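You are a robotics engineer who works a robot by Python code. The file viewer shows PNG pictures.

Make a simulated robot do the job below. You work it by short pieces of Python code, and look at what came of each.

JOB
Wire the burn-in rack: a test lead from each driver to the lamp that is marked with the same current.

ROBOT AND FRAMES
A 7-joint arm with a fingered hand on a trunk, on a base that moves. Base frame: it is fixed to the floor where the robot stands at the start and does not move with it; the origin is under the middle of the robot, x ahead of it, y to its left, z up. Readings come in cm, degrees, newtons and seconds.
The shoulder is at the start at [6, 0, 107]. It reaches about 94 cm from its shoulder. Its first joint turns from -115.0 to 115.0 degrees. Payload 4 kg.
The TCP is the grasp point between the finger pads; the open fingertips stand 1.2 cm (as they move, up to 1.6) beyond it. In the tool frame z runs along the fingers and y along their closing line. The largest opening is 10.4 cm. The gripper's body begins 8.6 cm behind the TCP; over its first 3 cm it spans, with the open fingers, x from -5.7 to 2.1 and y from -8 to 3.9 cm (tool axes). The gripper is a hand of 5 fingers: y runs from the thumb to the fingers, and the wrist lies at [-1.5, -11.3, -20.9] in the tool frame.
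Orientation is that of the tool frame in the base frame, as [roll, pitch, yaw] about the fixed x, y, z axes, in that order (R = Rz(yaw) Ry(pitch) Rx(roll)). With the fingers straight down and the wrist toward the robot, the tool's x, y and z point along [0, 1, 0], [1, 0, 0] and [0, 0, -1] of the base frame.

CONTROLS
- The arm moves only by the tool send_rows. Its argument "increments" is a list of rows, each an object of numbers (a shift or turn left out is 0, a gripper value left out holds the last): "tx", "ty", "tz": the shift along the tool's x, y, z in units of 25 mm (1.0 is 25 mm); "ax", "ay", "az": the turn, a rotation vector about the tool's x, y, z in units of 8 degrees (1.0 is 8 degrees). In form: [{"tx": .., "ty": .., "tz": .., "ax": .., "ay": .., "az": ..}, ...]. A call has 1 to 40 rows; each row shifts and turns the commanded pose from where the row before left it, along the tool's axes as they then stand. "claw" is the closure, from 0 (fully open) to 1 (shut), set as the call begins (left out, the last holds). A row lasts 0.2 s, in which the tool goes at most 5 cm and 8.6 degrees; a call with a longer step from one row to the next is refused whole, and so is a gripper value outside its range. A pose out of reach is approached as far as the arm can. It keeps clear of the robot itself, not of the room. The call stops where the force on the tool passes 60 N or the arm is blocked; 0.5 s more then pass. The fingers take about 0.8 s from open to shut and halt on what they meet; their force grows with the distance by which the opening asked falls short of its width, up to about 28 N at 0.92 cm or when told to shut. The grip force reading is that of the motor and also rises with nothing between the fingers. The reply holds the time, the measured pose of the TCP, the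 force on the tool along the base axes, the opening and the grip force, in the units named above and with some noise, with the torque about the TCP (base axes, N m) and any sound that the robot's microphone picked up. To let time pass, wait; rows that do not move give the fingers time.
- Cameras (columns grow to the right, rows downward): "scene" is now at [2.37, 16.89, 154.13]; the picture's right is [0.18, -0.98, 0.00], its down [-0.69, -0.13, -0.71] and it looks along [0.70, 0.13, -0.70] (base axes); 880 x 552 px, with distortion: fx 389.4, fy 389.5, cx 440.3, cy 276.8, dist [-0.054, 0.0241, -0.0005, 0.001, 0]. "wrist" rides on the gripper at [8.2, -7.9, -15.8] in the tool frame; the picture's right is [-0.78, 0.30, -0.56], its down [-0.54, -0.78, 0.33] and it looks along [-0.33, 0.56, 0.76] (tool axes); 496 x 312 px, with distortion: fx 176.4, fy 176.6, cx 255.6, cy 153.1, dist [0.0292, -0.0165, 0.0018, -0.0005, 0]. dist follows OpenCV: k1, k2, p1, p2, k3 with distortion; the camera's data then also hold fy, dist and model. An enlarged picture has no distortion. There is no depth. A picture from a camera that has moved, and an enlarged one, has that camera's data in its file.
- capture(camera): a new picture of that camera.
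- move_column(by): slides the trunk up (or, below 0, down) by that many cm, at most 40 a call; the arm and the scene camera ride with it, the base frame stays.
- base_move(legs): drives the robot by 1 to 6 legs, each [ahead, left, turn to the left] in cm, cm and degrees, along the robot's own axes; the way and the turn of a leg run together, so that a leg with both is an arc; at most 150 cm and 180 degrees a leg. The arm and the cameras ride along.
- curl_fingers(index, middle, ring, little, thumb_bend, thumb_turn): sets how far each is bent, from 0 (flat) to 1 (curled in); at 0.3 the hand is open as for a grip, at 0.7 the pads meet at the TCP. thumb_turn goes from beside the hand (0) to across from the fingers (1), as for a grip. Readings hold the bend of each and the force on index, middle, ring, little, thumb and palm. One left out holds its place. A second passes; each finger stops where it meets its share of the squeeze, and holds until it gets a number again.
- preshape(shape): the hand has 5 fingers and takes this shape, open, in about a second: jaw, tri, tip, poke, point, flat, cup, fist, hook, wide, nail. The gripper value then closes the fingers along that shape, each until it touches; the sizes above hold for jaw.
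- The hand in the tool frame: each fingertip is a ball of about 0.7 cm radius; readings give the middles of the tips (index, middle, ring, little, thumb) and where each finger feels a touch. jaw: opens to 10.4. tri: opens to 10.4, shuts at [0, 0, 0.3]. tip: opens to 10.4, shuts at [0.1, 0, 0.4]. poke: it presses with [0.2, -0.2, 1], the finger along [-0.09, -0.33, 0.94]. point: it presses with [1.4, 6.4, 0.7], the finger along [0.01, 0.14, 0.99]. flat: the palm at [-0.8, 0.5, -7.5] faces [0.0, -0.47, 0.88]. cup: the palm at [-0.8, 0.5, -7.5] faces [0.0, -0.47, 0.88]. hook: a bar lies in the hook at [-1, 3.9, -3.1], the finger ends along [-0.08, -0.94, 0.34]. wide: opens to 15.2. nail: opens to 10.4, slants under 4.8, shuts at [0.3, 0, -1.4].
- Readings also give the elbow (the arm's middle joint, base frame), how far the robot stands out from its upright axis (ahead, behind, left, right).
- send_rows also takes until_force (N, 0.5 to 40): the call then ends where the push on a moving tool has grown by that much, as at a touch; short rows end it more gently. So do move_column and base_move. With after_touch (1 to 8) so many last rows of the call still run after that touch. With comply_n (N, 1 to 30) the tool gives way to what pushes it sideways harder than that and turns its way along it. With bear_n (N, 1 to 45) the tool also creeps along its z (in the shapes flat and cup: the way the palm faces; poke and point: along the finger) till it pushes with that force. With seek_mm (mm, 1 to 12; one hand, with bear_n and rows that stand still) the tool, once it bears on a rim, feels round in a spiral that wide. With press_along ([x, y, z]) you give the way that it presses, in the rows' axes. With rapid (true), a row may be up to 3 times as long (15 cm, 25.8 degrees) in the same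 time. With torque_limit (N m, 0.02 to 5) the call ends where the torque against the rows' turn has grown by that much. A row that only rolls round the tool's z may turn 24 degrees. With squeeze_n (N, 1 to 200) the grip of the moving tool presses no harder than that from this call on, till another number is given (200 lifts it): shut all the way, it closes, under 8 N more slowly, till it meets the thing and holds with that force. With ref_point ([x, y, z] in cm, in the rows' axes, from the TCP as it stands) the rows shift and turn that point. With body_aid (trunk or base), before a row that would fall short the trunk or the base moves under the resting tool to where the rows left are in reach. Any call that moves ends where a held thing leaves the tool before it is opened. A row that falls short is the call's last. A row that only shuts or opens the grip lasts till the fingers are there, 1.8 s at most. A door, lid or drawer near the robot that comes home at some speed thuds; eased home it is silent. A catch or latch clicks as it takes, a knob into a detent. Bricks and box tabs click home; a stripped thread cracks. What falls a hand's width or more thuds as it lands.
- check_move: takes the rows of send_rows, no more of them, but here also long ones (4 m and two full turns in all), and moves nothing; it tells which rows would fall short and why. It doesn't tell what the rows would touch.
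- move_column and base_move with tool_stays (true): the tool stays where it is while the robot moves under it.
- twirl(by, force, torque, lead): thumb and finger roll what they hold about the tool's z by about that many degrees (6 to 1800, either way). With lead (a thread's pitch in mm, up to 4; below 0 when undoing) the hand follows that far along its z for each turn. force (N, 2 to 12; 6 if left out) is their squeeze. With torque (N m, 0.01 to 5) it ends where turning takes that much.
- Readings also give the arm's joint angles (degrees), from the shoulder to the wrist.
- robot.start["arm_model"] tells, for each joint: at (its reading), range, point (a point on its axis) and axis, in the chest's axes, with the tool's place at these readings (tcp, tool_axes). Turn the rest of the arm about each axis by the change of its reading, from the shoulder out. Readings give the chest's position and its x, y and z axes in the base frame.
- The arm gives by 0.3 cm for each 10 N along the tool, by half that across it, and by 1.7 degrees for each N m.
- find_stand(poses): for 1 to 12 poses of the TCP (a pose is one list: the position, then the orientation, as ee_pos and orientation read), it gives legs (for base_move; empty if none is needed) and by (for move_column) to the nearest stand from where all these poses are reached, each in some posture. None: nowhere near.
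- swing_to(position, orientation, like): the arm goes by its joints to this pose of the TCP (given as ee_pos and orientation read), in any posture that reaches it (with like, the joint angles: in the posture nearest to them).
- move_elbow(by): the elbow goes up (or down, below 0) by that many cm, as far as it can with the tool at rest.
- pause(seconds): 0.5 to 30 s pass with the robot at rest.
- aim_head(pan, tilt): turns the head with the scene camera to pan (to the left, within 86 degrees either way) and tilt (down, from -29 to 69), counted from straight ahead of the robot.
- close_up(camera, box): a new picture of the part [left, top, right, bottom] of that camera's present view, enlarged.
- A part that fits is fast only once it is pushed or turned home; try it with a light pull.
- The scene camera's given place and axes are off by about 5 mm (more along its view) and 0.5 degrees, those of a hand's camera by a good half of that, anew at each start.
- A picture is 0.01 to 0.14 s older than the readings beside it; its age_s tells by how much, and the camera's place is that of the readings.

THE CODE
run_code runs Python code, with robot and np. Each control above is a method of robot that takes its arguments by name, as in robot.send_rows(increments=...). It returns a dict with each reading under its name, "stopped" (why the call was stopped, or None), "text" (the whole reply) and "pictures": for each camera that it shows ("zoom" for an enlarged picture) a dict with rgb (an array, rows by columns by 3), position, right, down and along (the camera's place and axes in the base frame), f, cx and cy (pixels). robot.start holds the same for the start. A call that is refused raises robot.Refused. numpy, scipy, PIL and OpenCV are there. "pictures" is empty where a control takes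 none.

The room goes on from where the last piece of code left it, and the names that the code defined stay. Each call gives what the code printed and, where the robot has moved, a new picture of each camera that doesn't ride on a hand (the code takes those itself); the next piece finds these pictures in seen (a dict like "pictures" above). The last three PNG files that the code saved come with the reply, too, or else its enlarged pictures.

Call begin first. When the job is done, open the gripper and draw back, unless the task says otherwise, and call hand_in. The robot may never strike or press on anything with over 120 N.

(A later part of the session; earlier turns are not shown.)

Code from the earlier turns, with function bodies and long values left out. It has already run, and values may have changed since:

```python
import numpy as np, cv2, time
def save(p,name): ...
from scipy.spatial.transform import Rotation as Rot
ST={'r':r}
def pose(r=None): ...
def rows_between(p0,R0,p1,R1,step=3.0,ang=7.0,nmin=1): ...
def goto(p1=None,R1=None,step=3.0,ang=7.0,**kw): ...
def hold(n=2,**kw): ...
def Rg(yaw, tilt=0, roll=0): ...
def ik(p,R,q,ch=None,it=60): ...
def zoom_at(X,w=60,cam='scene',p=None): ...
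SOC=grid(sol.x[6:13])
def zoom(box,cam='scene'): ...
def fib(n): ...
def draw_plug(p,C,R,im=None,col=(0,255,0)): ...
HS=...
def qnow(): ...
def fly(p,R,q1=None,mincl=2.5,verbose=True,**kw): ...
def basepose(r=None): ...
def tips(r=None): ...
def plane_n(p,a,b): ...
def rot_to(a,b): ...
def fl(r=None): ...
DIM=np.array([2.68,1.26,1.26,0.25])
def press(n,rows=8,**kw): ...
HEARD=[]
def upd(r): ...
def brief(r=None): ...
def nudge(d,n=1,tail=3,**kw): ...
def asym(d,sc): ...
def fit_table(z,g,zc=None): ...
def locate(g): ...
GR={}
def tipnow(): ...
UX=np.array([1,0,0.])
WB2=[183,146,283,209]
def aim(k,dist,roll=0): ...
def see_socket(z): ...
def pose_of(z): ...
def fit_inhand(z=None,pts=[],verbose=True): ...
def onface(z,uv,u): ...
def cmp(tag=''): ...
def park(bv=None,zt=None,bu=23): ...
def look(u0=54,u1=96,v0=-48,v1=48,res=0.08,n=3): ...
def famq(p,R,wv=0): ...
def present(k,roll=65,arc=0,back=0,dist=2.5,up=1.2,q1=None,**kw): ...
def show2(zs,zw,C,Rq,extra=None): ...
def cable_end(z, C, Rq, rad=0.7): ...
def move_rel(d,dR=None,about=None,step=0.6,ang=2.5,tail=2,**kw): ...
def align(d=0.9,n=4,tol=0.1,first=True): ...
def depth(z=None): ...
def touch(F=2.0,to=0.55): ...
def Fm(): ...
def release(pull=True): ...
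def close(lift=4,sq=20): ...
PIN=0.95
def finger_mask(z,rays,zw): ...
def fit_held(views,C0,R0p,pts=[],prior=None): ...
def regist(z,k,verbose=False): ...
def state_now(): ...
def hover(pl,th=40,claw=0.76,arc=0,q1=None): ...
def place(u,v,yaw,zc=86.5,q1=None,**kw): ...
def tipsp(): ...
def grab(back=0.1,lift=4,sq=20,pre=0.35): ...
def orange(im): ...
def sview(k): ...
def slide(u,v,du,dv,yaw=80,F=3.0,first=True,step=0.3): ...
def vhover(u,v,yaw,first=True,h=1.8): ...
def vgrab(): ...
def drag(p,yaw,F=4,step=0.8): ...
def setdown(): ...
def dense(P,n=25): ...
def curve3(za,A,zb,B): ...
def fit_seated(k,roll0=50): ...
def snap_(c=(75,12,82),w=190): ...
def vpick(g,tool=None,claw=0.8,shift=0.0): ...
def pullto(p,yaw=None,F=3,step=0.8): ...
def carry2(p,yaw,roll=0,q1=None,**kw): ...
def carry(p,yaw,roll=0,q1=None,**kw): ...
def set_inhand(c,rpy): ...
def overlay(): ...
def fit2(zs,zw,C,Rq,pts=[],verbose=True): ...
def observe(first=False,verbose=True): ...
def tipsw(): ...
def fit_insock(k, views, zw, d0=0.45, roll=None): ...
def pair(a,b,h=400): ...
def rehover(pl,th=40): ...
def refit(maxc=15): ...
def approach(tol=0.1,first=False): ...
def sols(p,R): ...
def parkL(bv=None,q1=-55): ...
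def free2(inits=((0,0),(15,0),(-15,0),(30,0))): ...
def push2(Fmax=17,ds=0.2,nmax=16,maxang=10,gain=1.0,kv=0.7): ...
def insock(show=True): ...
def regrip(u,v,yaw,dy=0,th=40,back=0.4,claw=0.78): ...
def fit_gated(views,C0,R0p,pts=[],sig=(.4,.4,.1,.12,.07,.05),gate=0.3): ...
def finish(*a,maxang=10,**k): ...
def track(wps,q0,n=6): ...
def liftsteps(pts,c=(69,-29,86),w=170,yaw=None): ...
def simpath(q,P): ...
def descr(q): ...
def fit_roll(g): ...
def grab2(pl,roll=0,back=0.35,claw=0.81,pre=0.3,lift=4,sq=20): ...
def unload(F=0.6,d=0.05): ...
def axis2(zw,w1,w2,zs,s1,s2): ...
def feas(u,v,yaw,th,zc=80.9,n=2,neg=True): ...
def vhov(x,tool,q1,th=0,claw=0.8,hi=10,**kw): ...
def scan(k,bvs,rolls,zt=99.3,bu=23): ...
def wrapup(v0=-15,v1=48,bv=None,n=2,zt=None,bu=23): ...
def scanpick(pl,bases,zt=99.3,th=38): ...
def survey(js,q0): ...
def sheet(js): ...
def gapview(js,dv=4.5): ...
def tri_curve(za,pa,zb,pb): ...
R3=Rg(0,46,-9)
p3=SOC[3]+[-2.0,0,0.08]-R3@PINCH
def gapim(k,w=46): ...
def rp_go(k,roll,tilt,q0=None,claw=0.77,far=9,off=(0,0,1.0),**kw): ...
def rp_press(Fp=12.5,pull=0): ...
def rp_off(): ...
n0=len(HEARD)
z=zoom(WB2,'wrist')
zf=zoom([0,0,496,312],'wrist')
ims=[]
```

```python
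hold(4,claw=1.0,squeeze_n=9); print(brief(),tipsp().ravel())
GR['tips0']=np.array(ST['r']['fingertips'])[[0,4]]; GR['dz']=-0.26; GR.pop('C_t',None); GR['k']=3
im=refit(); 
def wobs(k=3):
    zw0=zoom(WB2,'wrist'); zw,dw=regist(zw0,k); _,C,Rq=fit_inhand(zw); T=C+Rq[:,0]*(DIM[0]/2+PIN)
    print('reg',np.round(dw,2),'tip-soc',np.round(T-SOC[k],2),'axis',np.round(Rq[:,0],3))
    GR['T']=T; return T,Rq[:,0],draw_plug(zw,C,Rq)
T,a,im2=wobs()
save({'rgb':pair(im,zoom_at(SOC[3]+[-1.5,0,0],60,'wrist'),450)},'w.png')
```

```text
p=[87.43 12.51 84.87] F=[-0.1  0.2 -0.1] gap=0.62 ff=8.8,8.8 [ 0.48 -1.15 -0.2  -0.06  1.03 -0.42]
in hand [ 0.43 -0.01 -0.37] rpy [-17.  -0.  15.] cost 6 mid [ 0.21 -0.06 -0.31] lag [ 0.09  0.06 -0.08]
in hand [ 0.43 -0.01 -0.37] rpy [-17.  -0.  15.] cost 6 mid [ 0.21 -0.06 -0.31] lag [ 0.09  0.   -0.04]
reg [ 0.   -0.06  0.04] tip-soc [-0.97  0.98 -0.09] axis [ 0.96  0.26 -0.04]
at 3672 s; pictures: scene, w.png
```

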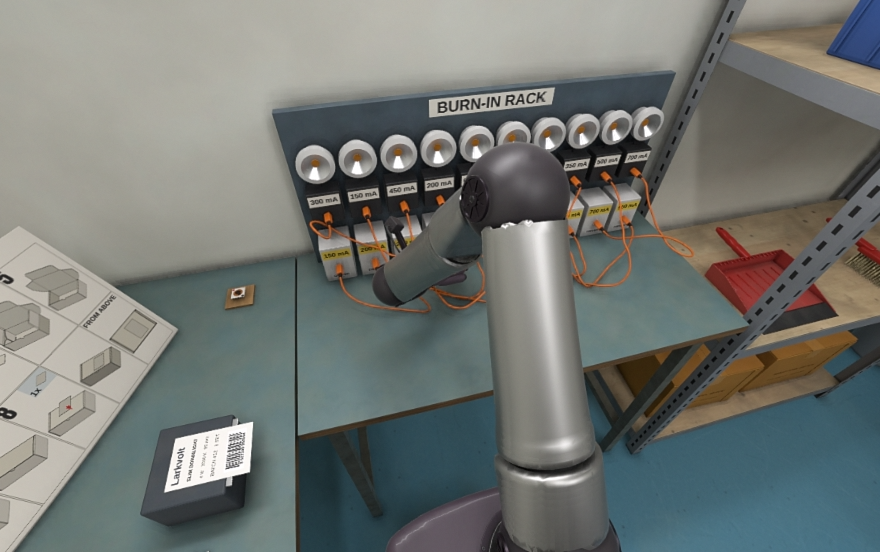

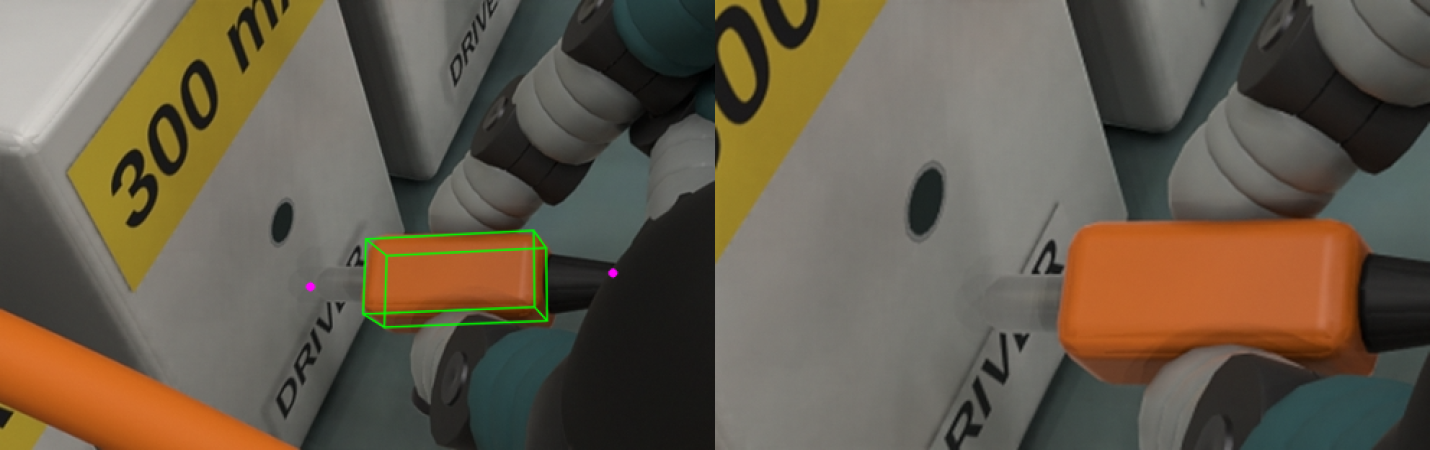

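```python
hold(5,claw=1.0,squeeze_n=6); print(brief(),tipsp().ravel())
for i in range(3):
    T,a,im=wobs(); e=SOC[3]+[-0.7,0,0]-T
    if np.abs(e[1:]).max()<0.08 and abs(a[1])<0.05: break
    dR=Rot.from_euler('z',-np.arctan2(a[1],a[0])).as_matrix() if abs(a[1])>0.05 else None
    move_rel(e,dR,pose()[0]+pose()[1]@GR['tip_t'],until_force=3); hold(2); print(brief(),tipsp().ravel())
T,a,im=wobs(); save({'rgb':pair(im,zoom([0,0,496,312],'wrist'),450)},'w.png')
```

```text
p=[87.43 12.51 84.87] F=[ 0.  -0.1 -0.2] gap=0.57 ff=7.0,7.2 [ 0.39 -1.19 -0.25  0.04  1.13 -0.48]
in hand [ 0.45 -0.05 -0.4 ] rpy [-15.  -0.  14.] cost 7 mid [ 0.21 -0.03 -0.36] lag [ 0.09  0.   -0.04]
reg [ 0.   -0.06  0.04] tip-soc [-0.93  0.9  -0.11] axis [ 0.97  0.25 -0.04]
p=[87.58 12.42 84.81] F=[ 0.2 -0.2  0.1] gap=0.57 ff=7.0,7.1 [ 0.39 -1.19 -0.25  0.04  1.13 -0.48]
in hand [ 0.46 -0.05 -0.4 ] rpy [-16.  -0.  14.] cost 7 mid [ 0.21 -0.03 -0.36] lag [0.01 0.01 0.06]
reg [-0.05 -0.12  0.07] tip-soc [-0.83  0.1  -0.06] axis [ 1.   -0.01 -0.04]
p=[87.69 12.32 84.94] F=[-0.3  0.2 -0. ] gap=0.57 ff=6.9,6.8 [ 0.39 -1.19 -0.25  0.04  1.13 -0.48]
in hand [ 0.46 -0.05 -0.4 ] rpy [-16.  -0.  14.] cost 7 mid [ 0.21 -0.03 -0.36] lag [0.07 0.03 0.06]
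reg [-0.02  0.01 -0.02] tip-soc [-0.65  0.02  0.06] axis [ 1.   -0.01 -0.04]
in hand [ 0.45 -0.05 -0.4 ] rpy [-16.  -0.  14.] cost 7 mid [ 0.21 -0.03 -0.36] lag [0.07 0.03 0.06]
reg [-0.02  0.01 -0.02] tip-soc [-0.66  0.02  0.06] axis [ 1.   -0.01 -0.04]
at 3677 s; pictures: scene, w.png
```

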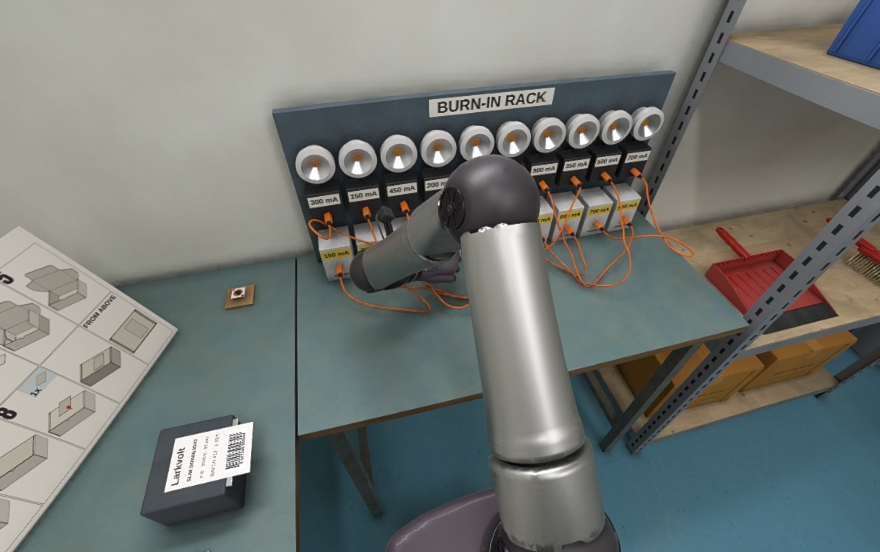

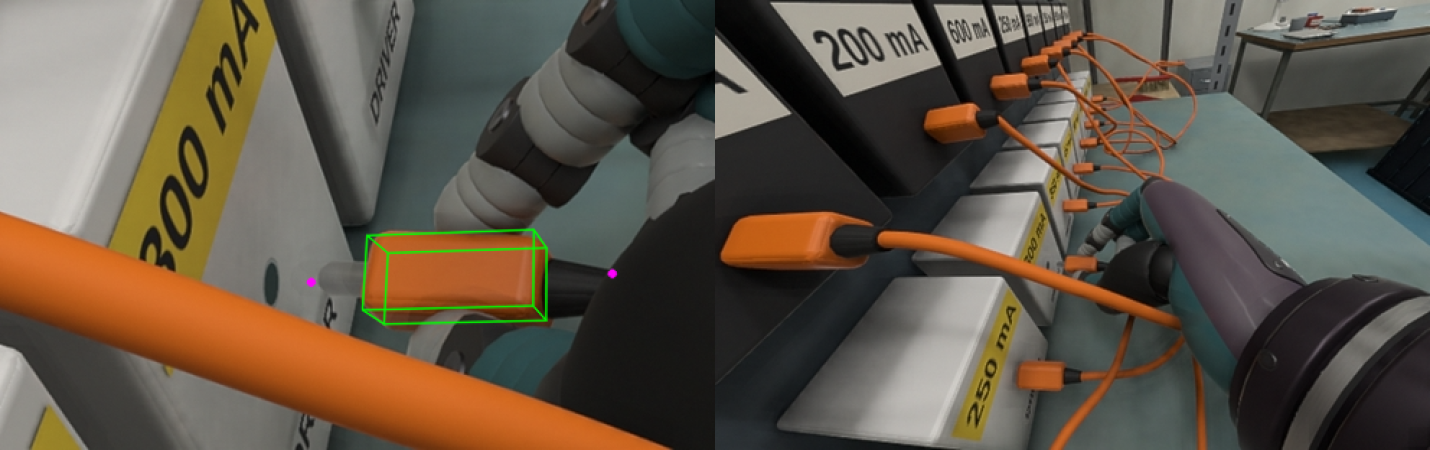

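```python
def camclear(adv=0):
    p,R=pose(); H=np.c_[p+[adv,0,0]+HS[:,:3]@R.T,HS[:,3]]; P=np.vstack([SOC[k]+np.outer(np.linspace(-3.8,0,8),[1,0,0]) for k in (10,11,12,13,0,1,2,4)])
    d=(np.linalg.norm(H[:,None,:3]-P[None],axis=2)-H[:,3:]-0.6).min(1); return np.round(H[10,:3],1),np.round(d,1)
print(camclear(),camclear(2.0))
d=0.45-(GR['T'][0]-SOC[3][0]); r=nudge([d,0,0],n=int(np.ceil(d/0.08)),tail=0,until_force=2); print(r['stopped']); hold(2); print(brief(),tipsp().ravel())
T,a,im=wobs(); save({'rgb':pair(im,zoom_at(SOC[3]+[-0.8,0,0],50,'wrist'),450)},'w.png')
```

```text
(array([ 84.6,  24.7, 101.3]), array([6.2, 5.7, 2.7, 6.8, 8.2, 6.4, 5.2, 6.4, 8.3, 8.9, 4.8, 7.4])) (array([ 86.6,  24.7, 101.3]), array([6.2, 5.4, 2.6, 6. , 7. , 5.1, 3.9, 5. , 6.5, 6.9, 3.6, 5.6]))
stopped in row 14: the force on the tool changed by as much as was asked; the commanded pose now lies on the row's line, as far along as the tool got
p=[88.65 12.31 84.94] F=[-0.2 -0.3  0.2] gap=0.57 ff=6.7,6.9 [ 0.39 -1.19 -0.25 -0.09  1.05 -0.57]
in hand [ 3.33  1.14 -0.4 ] rpy [-10.  -0.  -4.] cost 666 mid [ 0.15 -0.07 -0.41] lag [0.02 0.03 0.03]
reg [-0.02  0.01 -0.02] tip-soc [ 3.21 -0.24 -0.02] axis [ 0.95 -0.32  0.02]
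at 3681 s; pictures: scene, w.png
```

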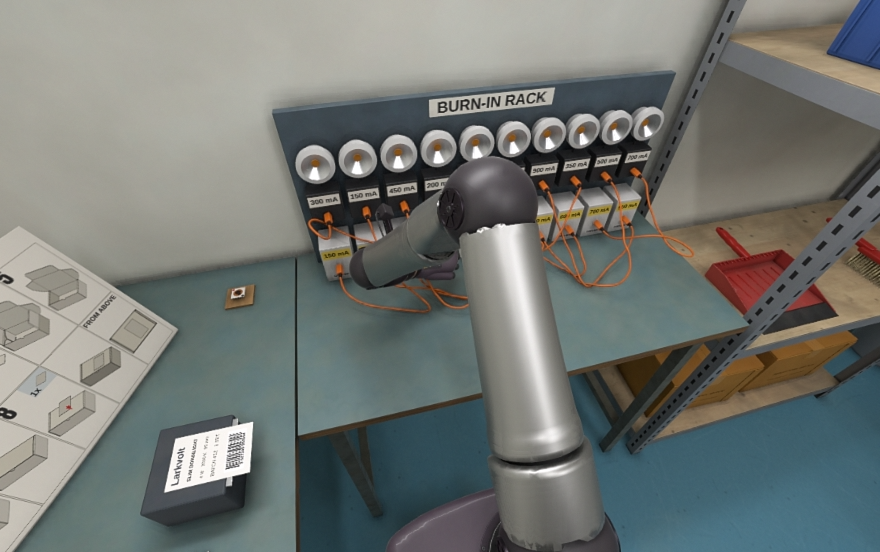

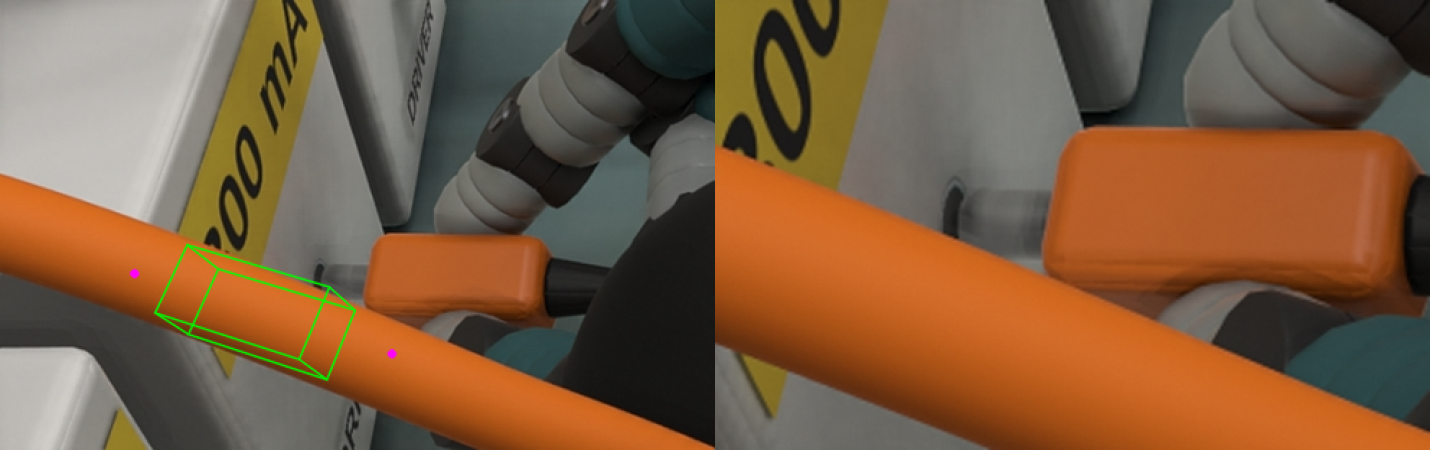

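```python
def push3(Fmax=15,ds=0.18,nmax=10,maxang=9,sq=(8,11)):
    n0=len(HEARD); snapped=lambda: any('snap' in str(h[1]) for h in HEARD[n0:]); k=GR['k']
    tips=lambda: np.array(ST['r']['fingertips'])[[0,4]]
    p0,R0=pose(); t0=tips(); M0=p0+R0@t0.mean(0); b0=R0@(t0[1]-t0[0]); n=np.cross(b0,UX); n/=np.linalg.norm(n)
    ang=lambda b: np.arcsin(b[0]/np.linalg.norm(b)); print('tips line',np.round(np.degrees(ang(b0))))
    pc,Rc=p0.copy(),R0.copy(); s=0; ims=[]; th=0
    for i in range(nmax):
        t=tips(); s+=ds
        want=np.clip(ang(b0)-ang(R0@(t[1]-t[0])),-0.1,np.radians(maxang)); th+=np.clip(want-th,-0.05,0.05)
        Rn=Rot.from_rotvec(n*th).as_matrix()@R0
        pn=M0-Rn@t.mean(0); pn[0]=(M0-Rn@t0.mean(0))[0]+s
        r=upd(robot.send_rows(increments=rows_between(pc,Rc,pn,Rn,0.15,2)+[{'tx':0}]*3,claw=1.0,squeeze_n=sq[min(i,1)])); pc,Rc=pn,Rn
        F=Fm(); ims.append(gapim(k,60)); tw=tipsw()-SOC[k]
        print('s %.1f th %.0f'%(s,np.degrees(th)),'line %.0f'%np.degrees(ang(tw[1]-tw[0])),np.round(tw,2).ravel(),'F',np.round(F,1),ST['r']['finger forces'][0],'SNAP' if snapped() else '')
        if snapped() or r['stopped'] or -F[0]>Fmax or tw[:,0].max()>-1.0 or abs(ang(tw[1]-tw[0]))>0.3: break
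    save({'rgb':np.hstack(ims[-5:])},'p.png'); return snapped()
ok=push3(nmax=8); print(ok)
```

```text
tips line 2.0
s 0.2 th 0 line 4 [-2.39 -1.07  0.51 -2.25  1.1  -0.23] F [-0.8  0.2 -0. ] 8.3 
s 0.4 th -2 line 2 [-2.19 -0.92  0.54 -2.11  1.24 -0.21] F [-2.8 -0.2  1. ] 12.0 
s 0.5 th -2 line 2 [-2.11 -1.1   0.49 -2.03  1.06 -0.26] F [-4.9  0.5  1.3] 11.9 
s 0.7 th -2 line -1 [-1.95 -1.01  0.44 -2.    1.04 -0.27] F [-6.2 -0.1  0.7] 12.6 
s 0.9 th 1 line 1 [-1.84 -0.93  0.49 -1.79  1.13 -0.22] F [-9.4  0.5  1.3] 12.4 
s 1.1 th 1 line 2 [-1.82 -0.91  0.47 -1.75  1.15 -0.22] F [-10.3   0.8   1.4] 12.4 
HEARD 3689.0 snap
s 1.3 th 1 line 2 [-1.49 -0.88  0.37 -1.43  1.18 -0.32] F [-8.3  0.5  0.7] 12.1 SNAP
True
at 3689 s; pictures: scene, p.png
```

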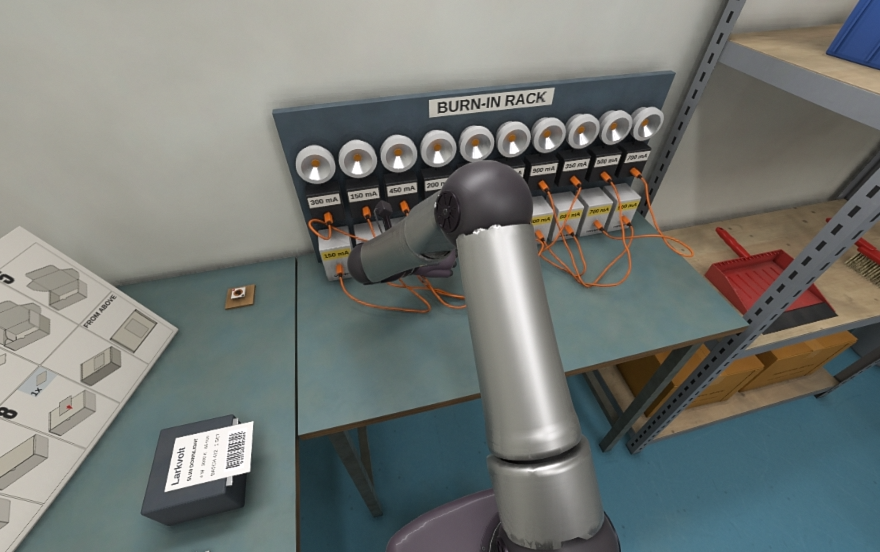

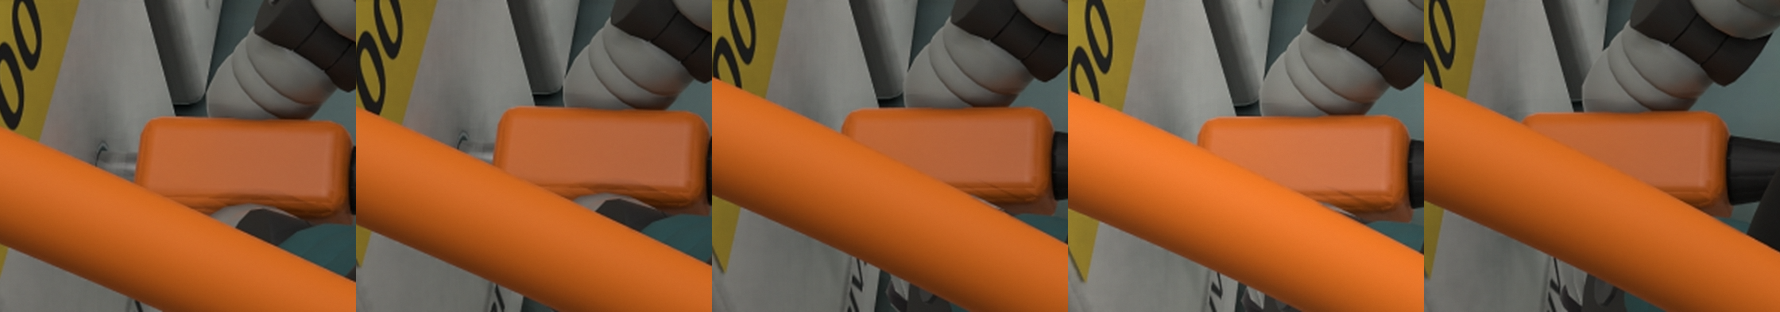

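```python
hold(4,claw=1.0,squeeze_n=19); print(brief())
for i in range(6):
    nudge([0.1,0,0],n=1,tail=4); F=Fm(); print(np.round(F,1),np.round((tipsw()-SOC[3]).mean(0),2))
    if -F[0]>13.5 or tipsw()[:,0].max()-SOC[3][0]>-0.95: break
for i in range(10):
    F=Fm()
    if F[0]>-2.5: break
    nudge([-min(0.2,max(0.08,(-1-F[0])*0.04)),0,0],n=1,tail=3); print(np.round(Fm(),1),end=' ')
hold(5,claw=0.77); print(brief()); p0,R0=pose()
r=goto(p0-2.5*R0[:,2],R0,step=0.5,until_force=2.5)
if not r['stopped']: r=goto(p3-5*R3[:,2]+[0,0.4,0.3],R3,step=0.6,ang=2,until_force=2.5)
hold(1); im=gapim(3,60)
if not r['stopped']: r=goto(p3-12*R3[:,2]+[0,1,1.5],R3,step=0.8,until_force=2.5)
hold(1); print(brief(),HEARD[-2:]); save({'rgb':pair(im,zoom([0,0,496,312],'wrist'))},'w.png')
```

```text
p=[89.54 12.25 84.88] F=[-7.4  0.7  0.5] gap=0.48 ff=19.2,18.5
[-8.1 -1.6  1.8] [-1.44 -0.04  0.17]
[-8.3 -1.8  1.8] [-1.44 -0.04  0.17]
[-10.4  -1.8   1.4] [-1.42 -0.08  0.14]
[-11.8  -1.7   1.5] [-1.27 -0.15  0.11]
[-12.1  -0.7   2. ] [-1.26 -0.19  0.08]
[-13.   -1.2   1.8] [-1.35 -0.18  0.13]
[-10.3  -1.3   1. ] [-5.2 -1.9  1.2] [-2.6 -2.3  2.2] [-2.3 -2.3  2.4] p=[89.52 12.14 85.03] F=[-2.  -1.1  0.3] gap=2.41 ff=0.1,4.2
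p=[80.09 14.24 94.51] F=[ 0.2 -0.1  0.3] gap=2.32 ff=0.1,0.1 [(3662.2, 'pop'), (3689.0, 'snap')]
at 3710 s; pictures: scene, w.png
```

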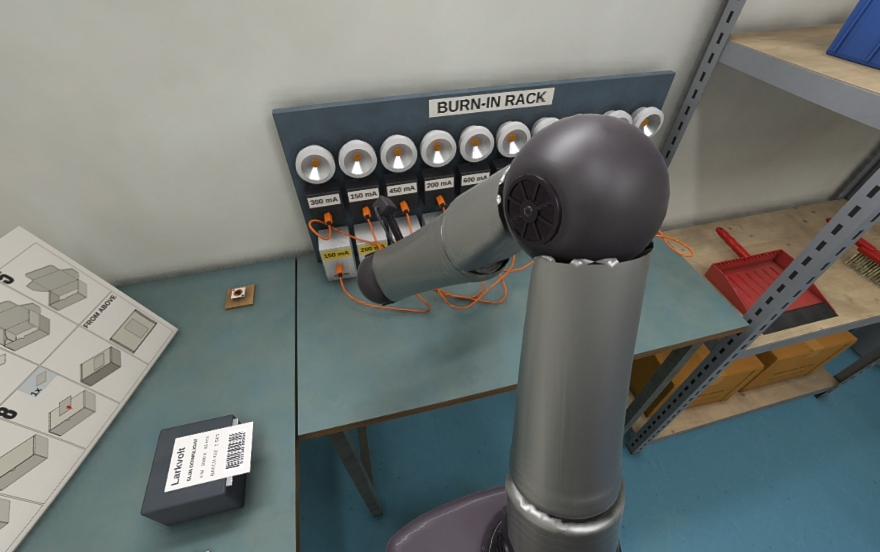

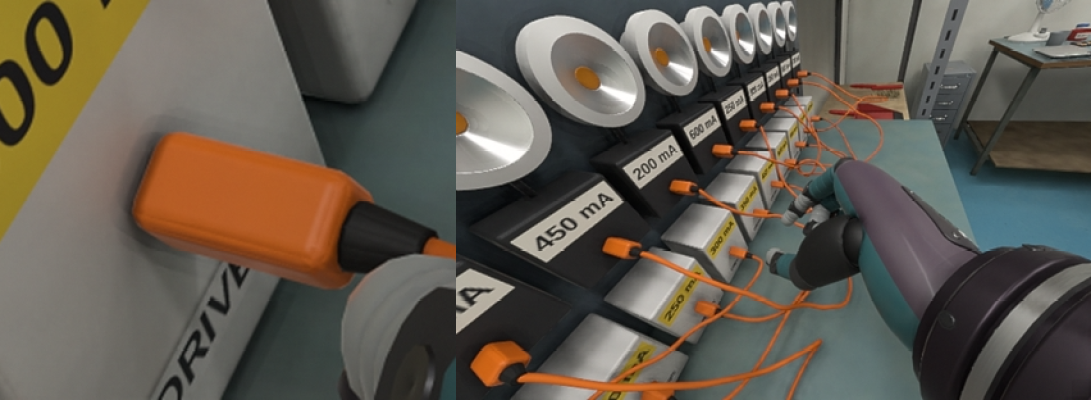

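```python
r=goto([78,14,103],None,step=1.2,until_force=3)
R=Rg(0,20,20); p=np.array([82,22.7,103.]); q,e=ik(p,R,[18,25,41,85,137,-68,-50]); fly(p,R,q,maxd=30)
a=gapview([2,3,4],dv=2.6); save({'rgb':a},'a.png')
survey([4,3,2,1,0],qnow()); save({'rgb':sheet([0,1,2,3,4])},'w.png')
```

```text
fly 2 clear 10.5 low 101.3 [ 18.  24.  42.  83. 140. -73. -49.]
2 [ 90.3  24.  121.6] 3.9
3 [ 90.3  15.9 121.6] 3.9
4 [ 90.3   8.1 121.6] 3.9
4 [ 87.2   6.3 122.2] [ 36.  28.  41.  77. 140. -66. -69.] 6.8
3 [ 87.2  14.4 122.2] [ 28.  27.  41.  78. 139. -69. -59.] 6.9
2 [ 87.2  22.5 122. ] [ 18.  29.  42.  77. 136. -74. -50.] 6.9
1 [ 87.2  30.3 122.3] [  7.  32.  42.  72. 133. -80. -42.] 6.9
0 [ 87.1  38.4 122.2] [ -5.  38.  41.  63. 130. -86. -36.] 7.1
at 3731 s; pictures: scene, a.png, w.png
```

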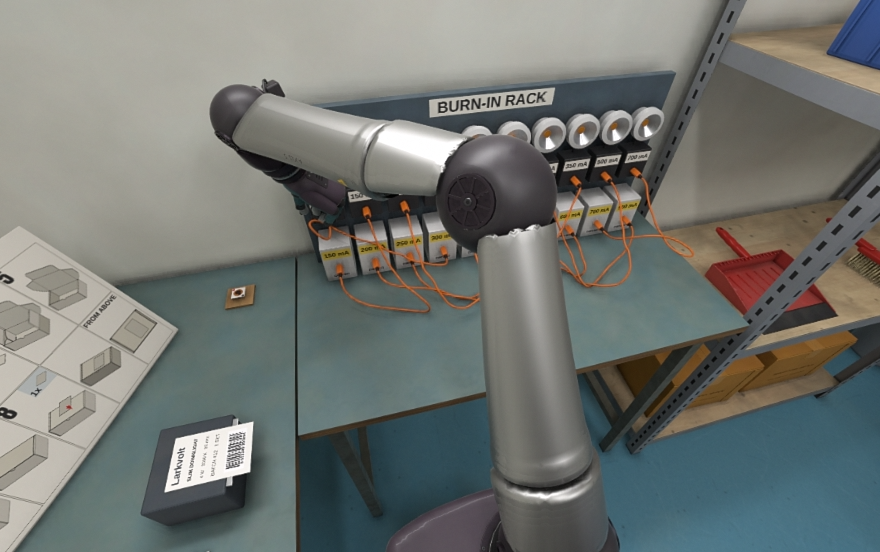

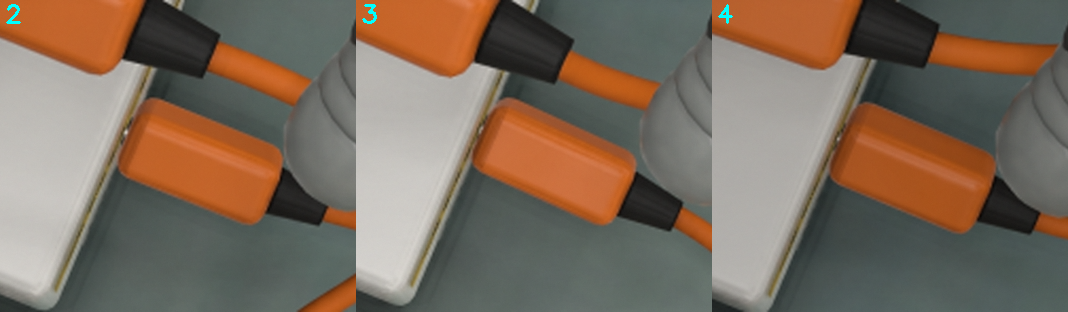

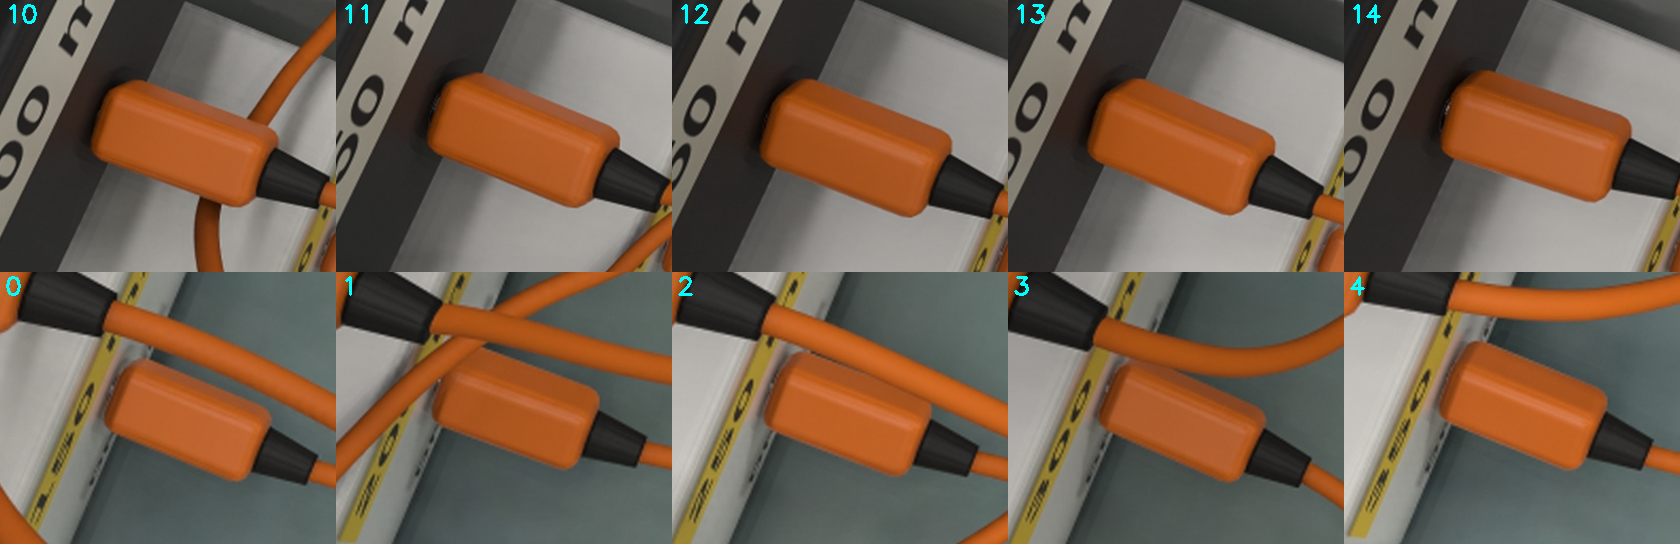

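```python
goto([78,34,105],None,step=1.5); park(0,bu=10)
hold(6,claw=0.0,squeeze_n=200); upd(robot.pause(seconds=3)); print(brief(),basepose())
upd(robot.aim_head(pan=-6,tilt=40))
a=zoom_at(np.array([82,17,85.]),190); b=zoom_at(np.array([86,-16,87.]),200)
save(a,'a.png'); save(b,'b.png'); save(robot.start['pictures']['scene'],'start.png'); print(HEARD[-3:])
```

```text
base [9.97 0.44 0.45]
p=[ 64.02 -32.05 101.95] F=[-0.1  0.1  0.1] gap=9.86 ff=0.1,0.0 [9.95 0.42 0.45]
[(3461.0, 'snap'), (3662.2, 'pop'), (3689.0, 'snap')]
at 3750 s; pictures: scene, a.png, b.png, start.png
```

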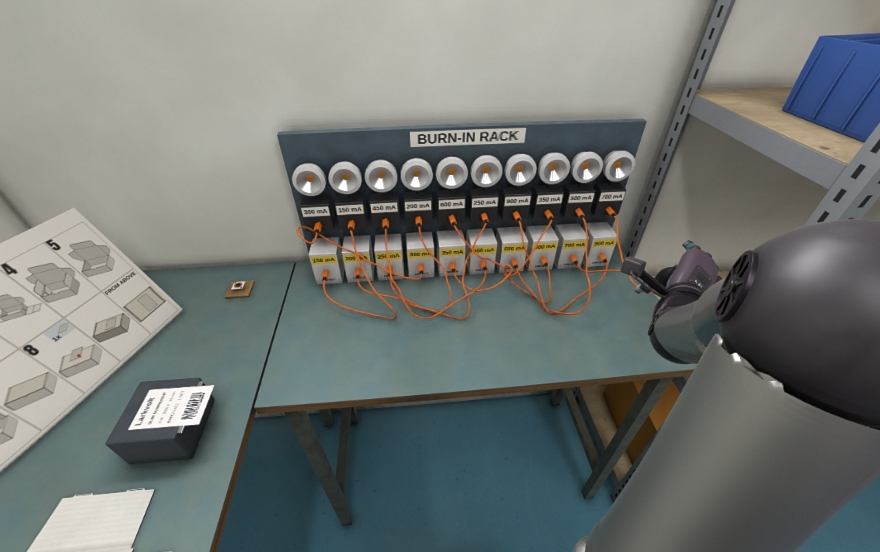

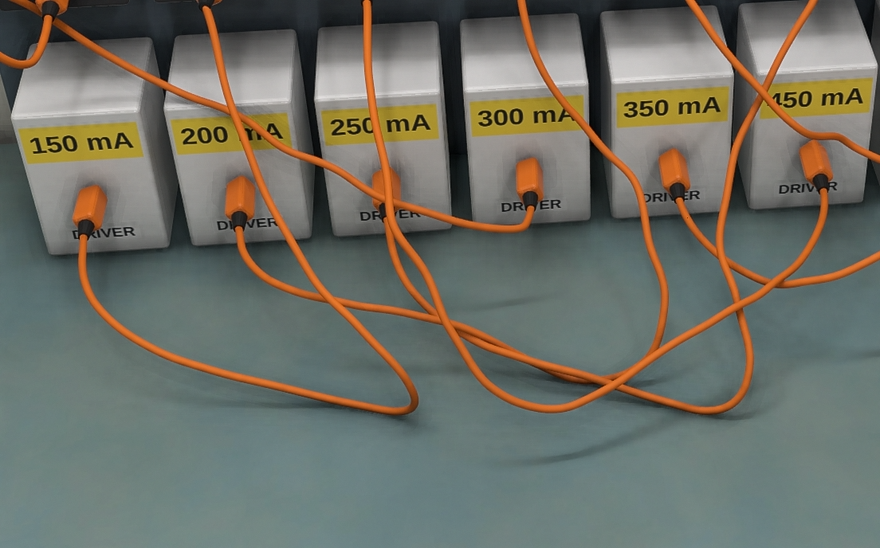

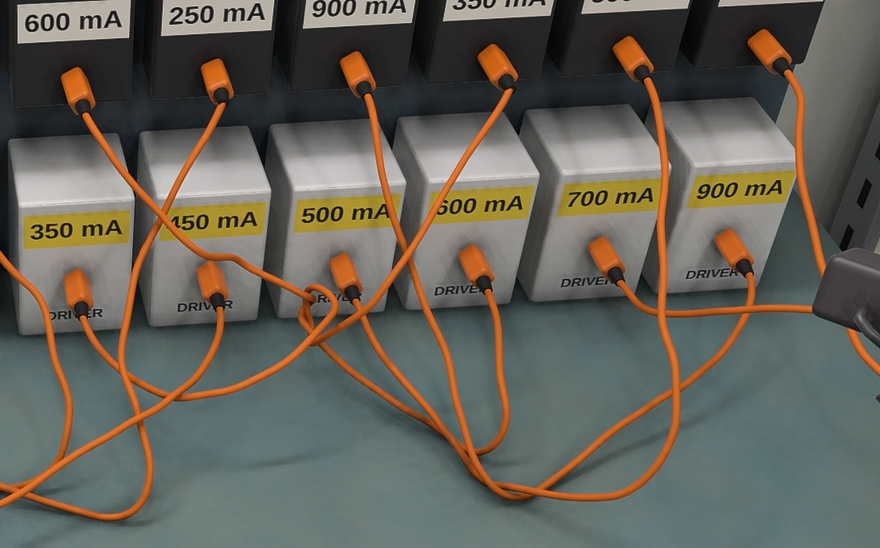

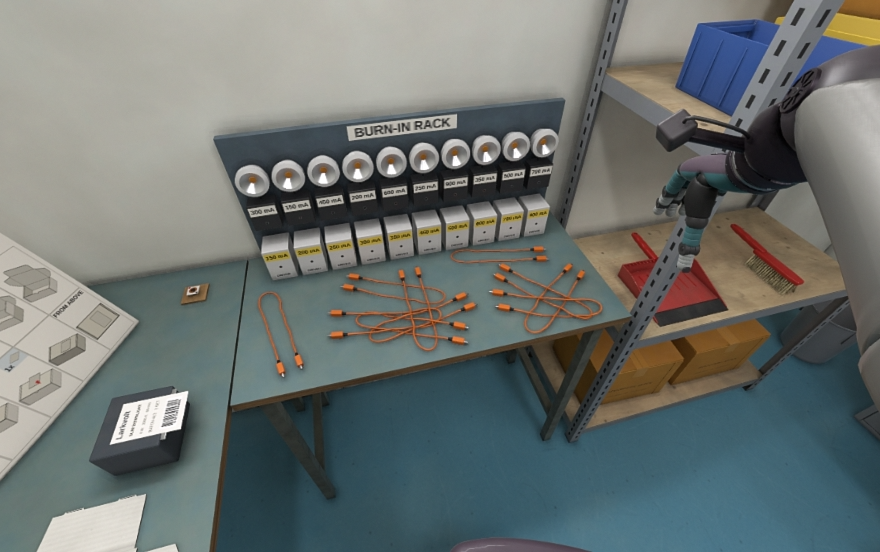

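```python
a=zoom_at(np.array([79.5,13,80.5]),66); save(a,'a.png')
b=zoom_at(np.array([75,-19,81.5]),70); save(b,'b.png')
```

```text
at 3750 s; pictures: a.png, b.png
```

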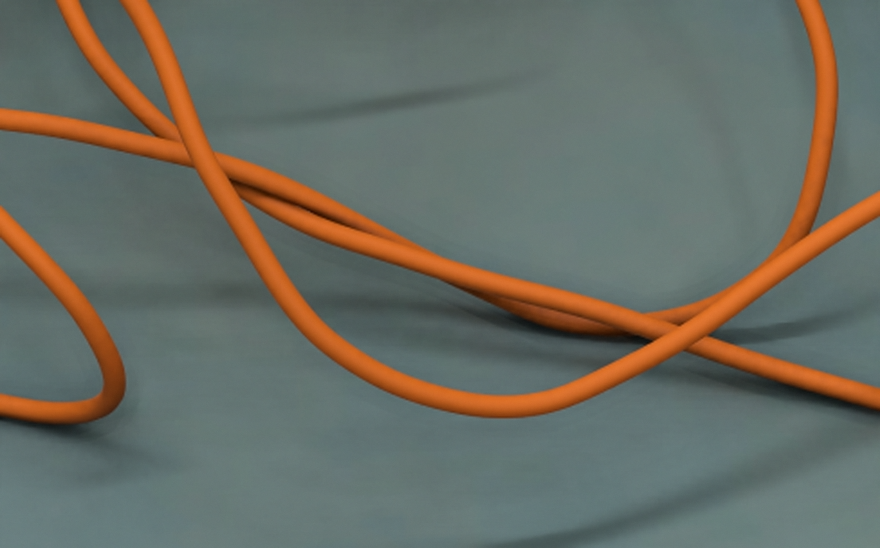

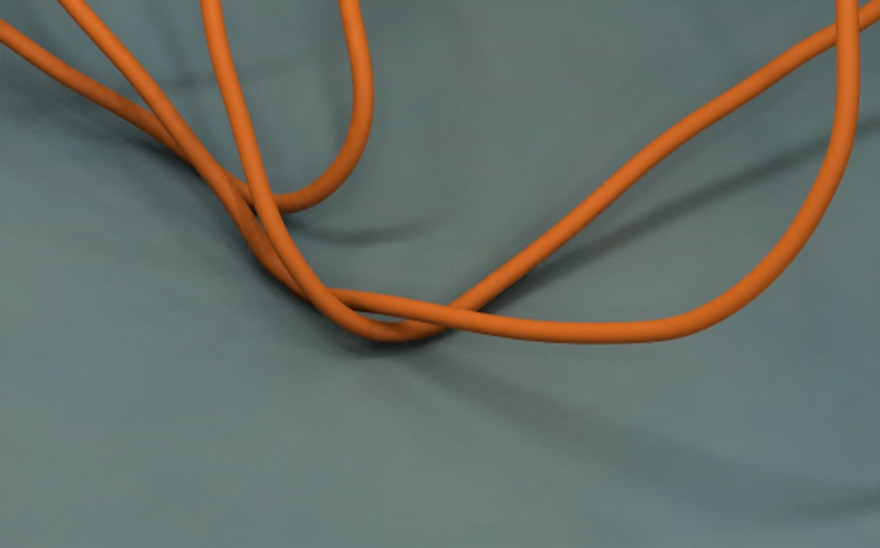

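Request:
hand_in()

```text
Handed in.
```

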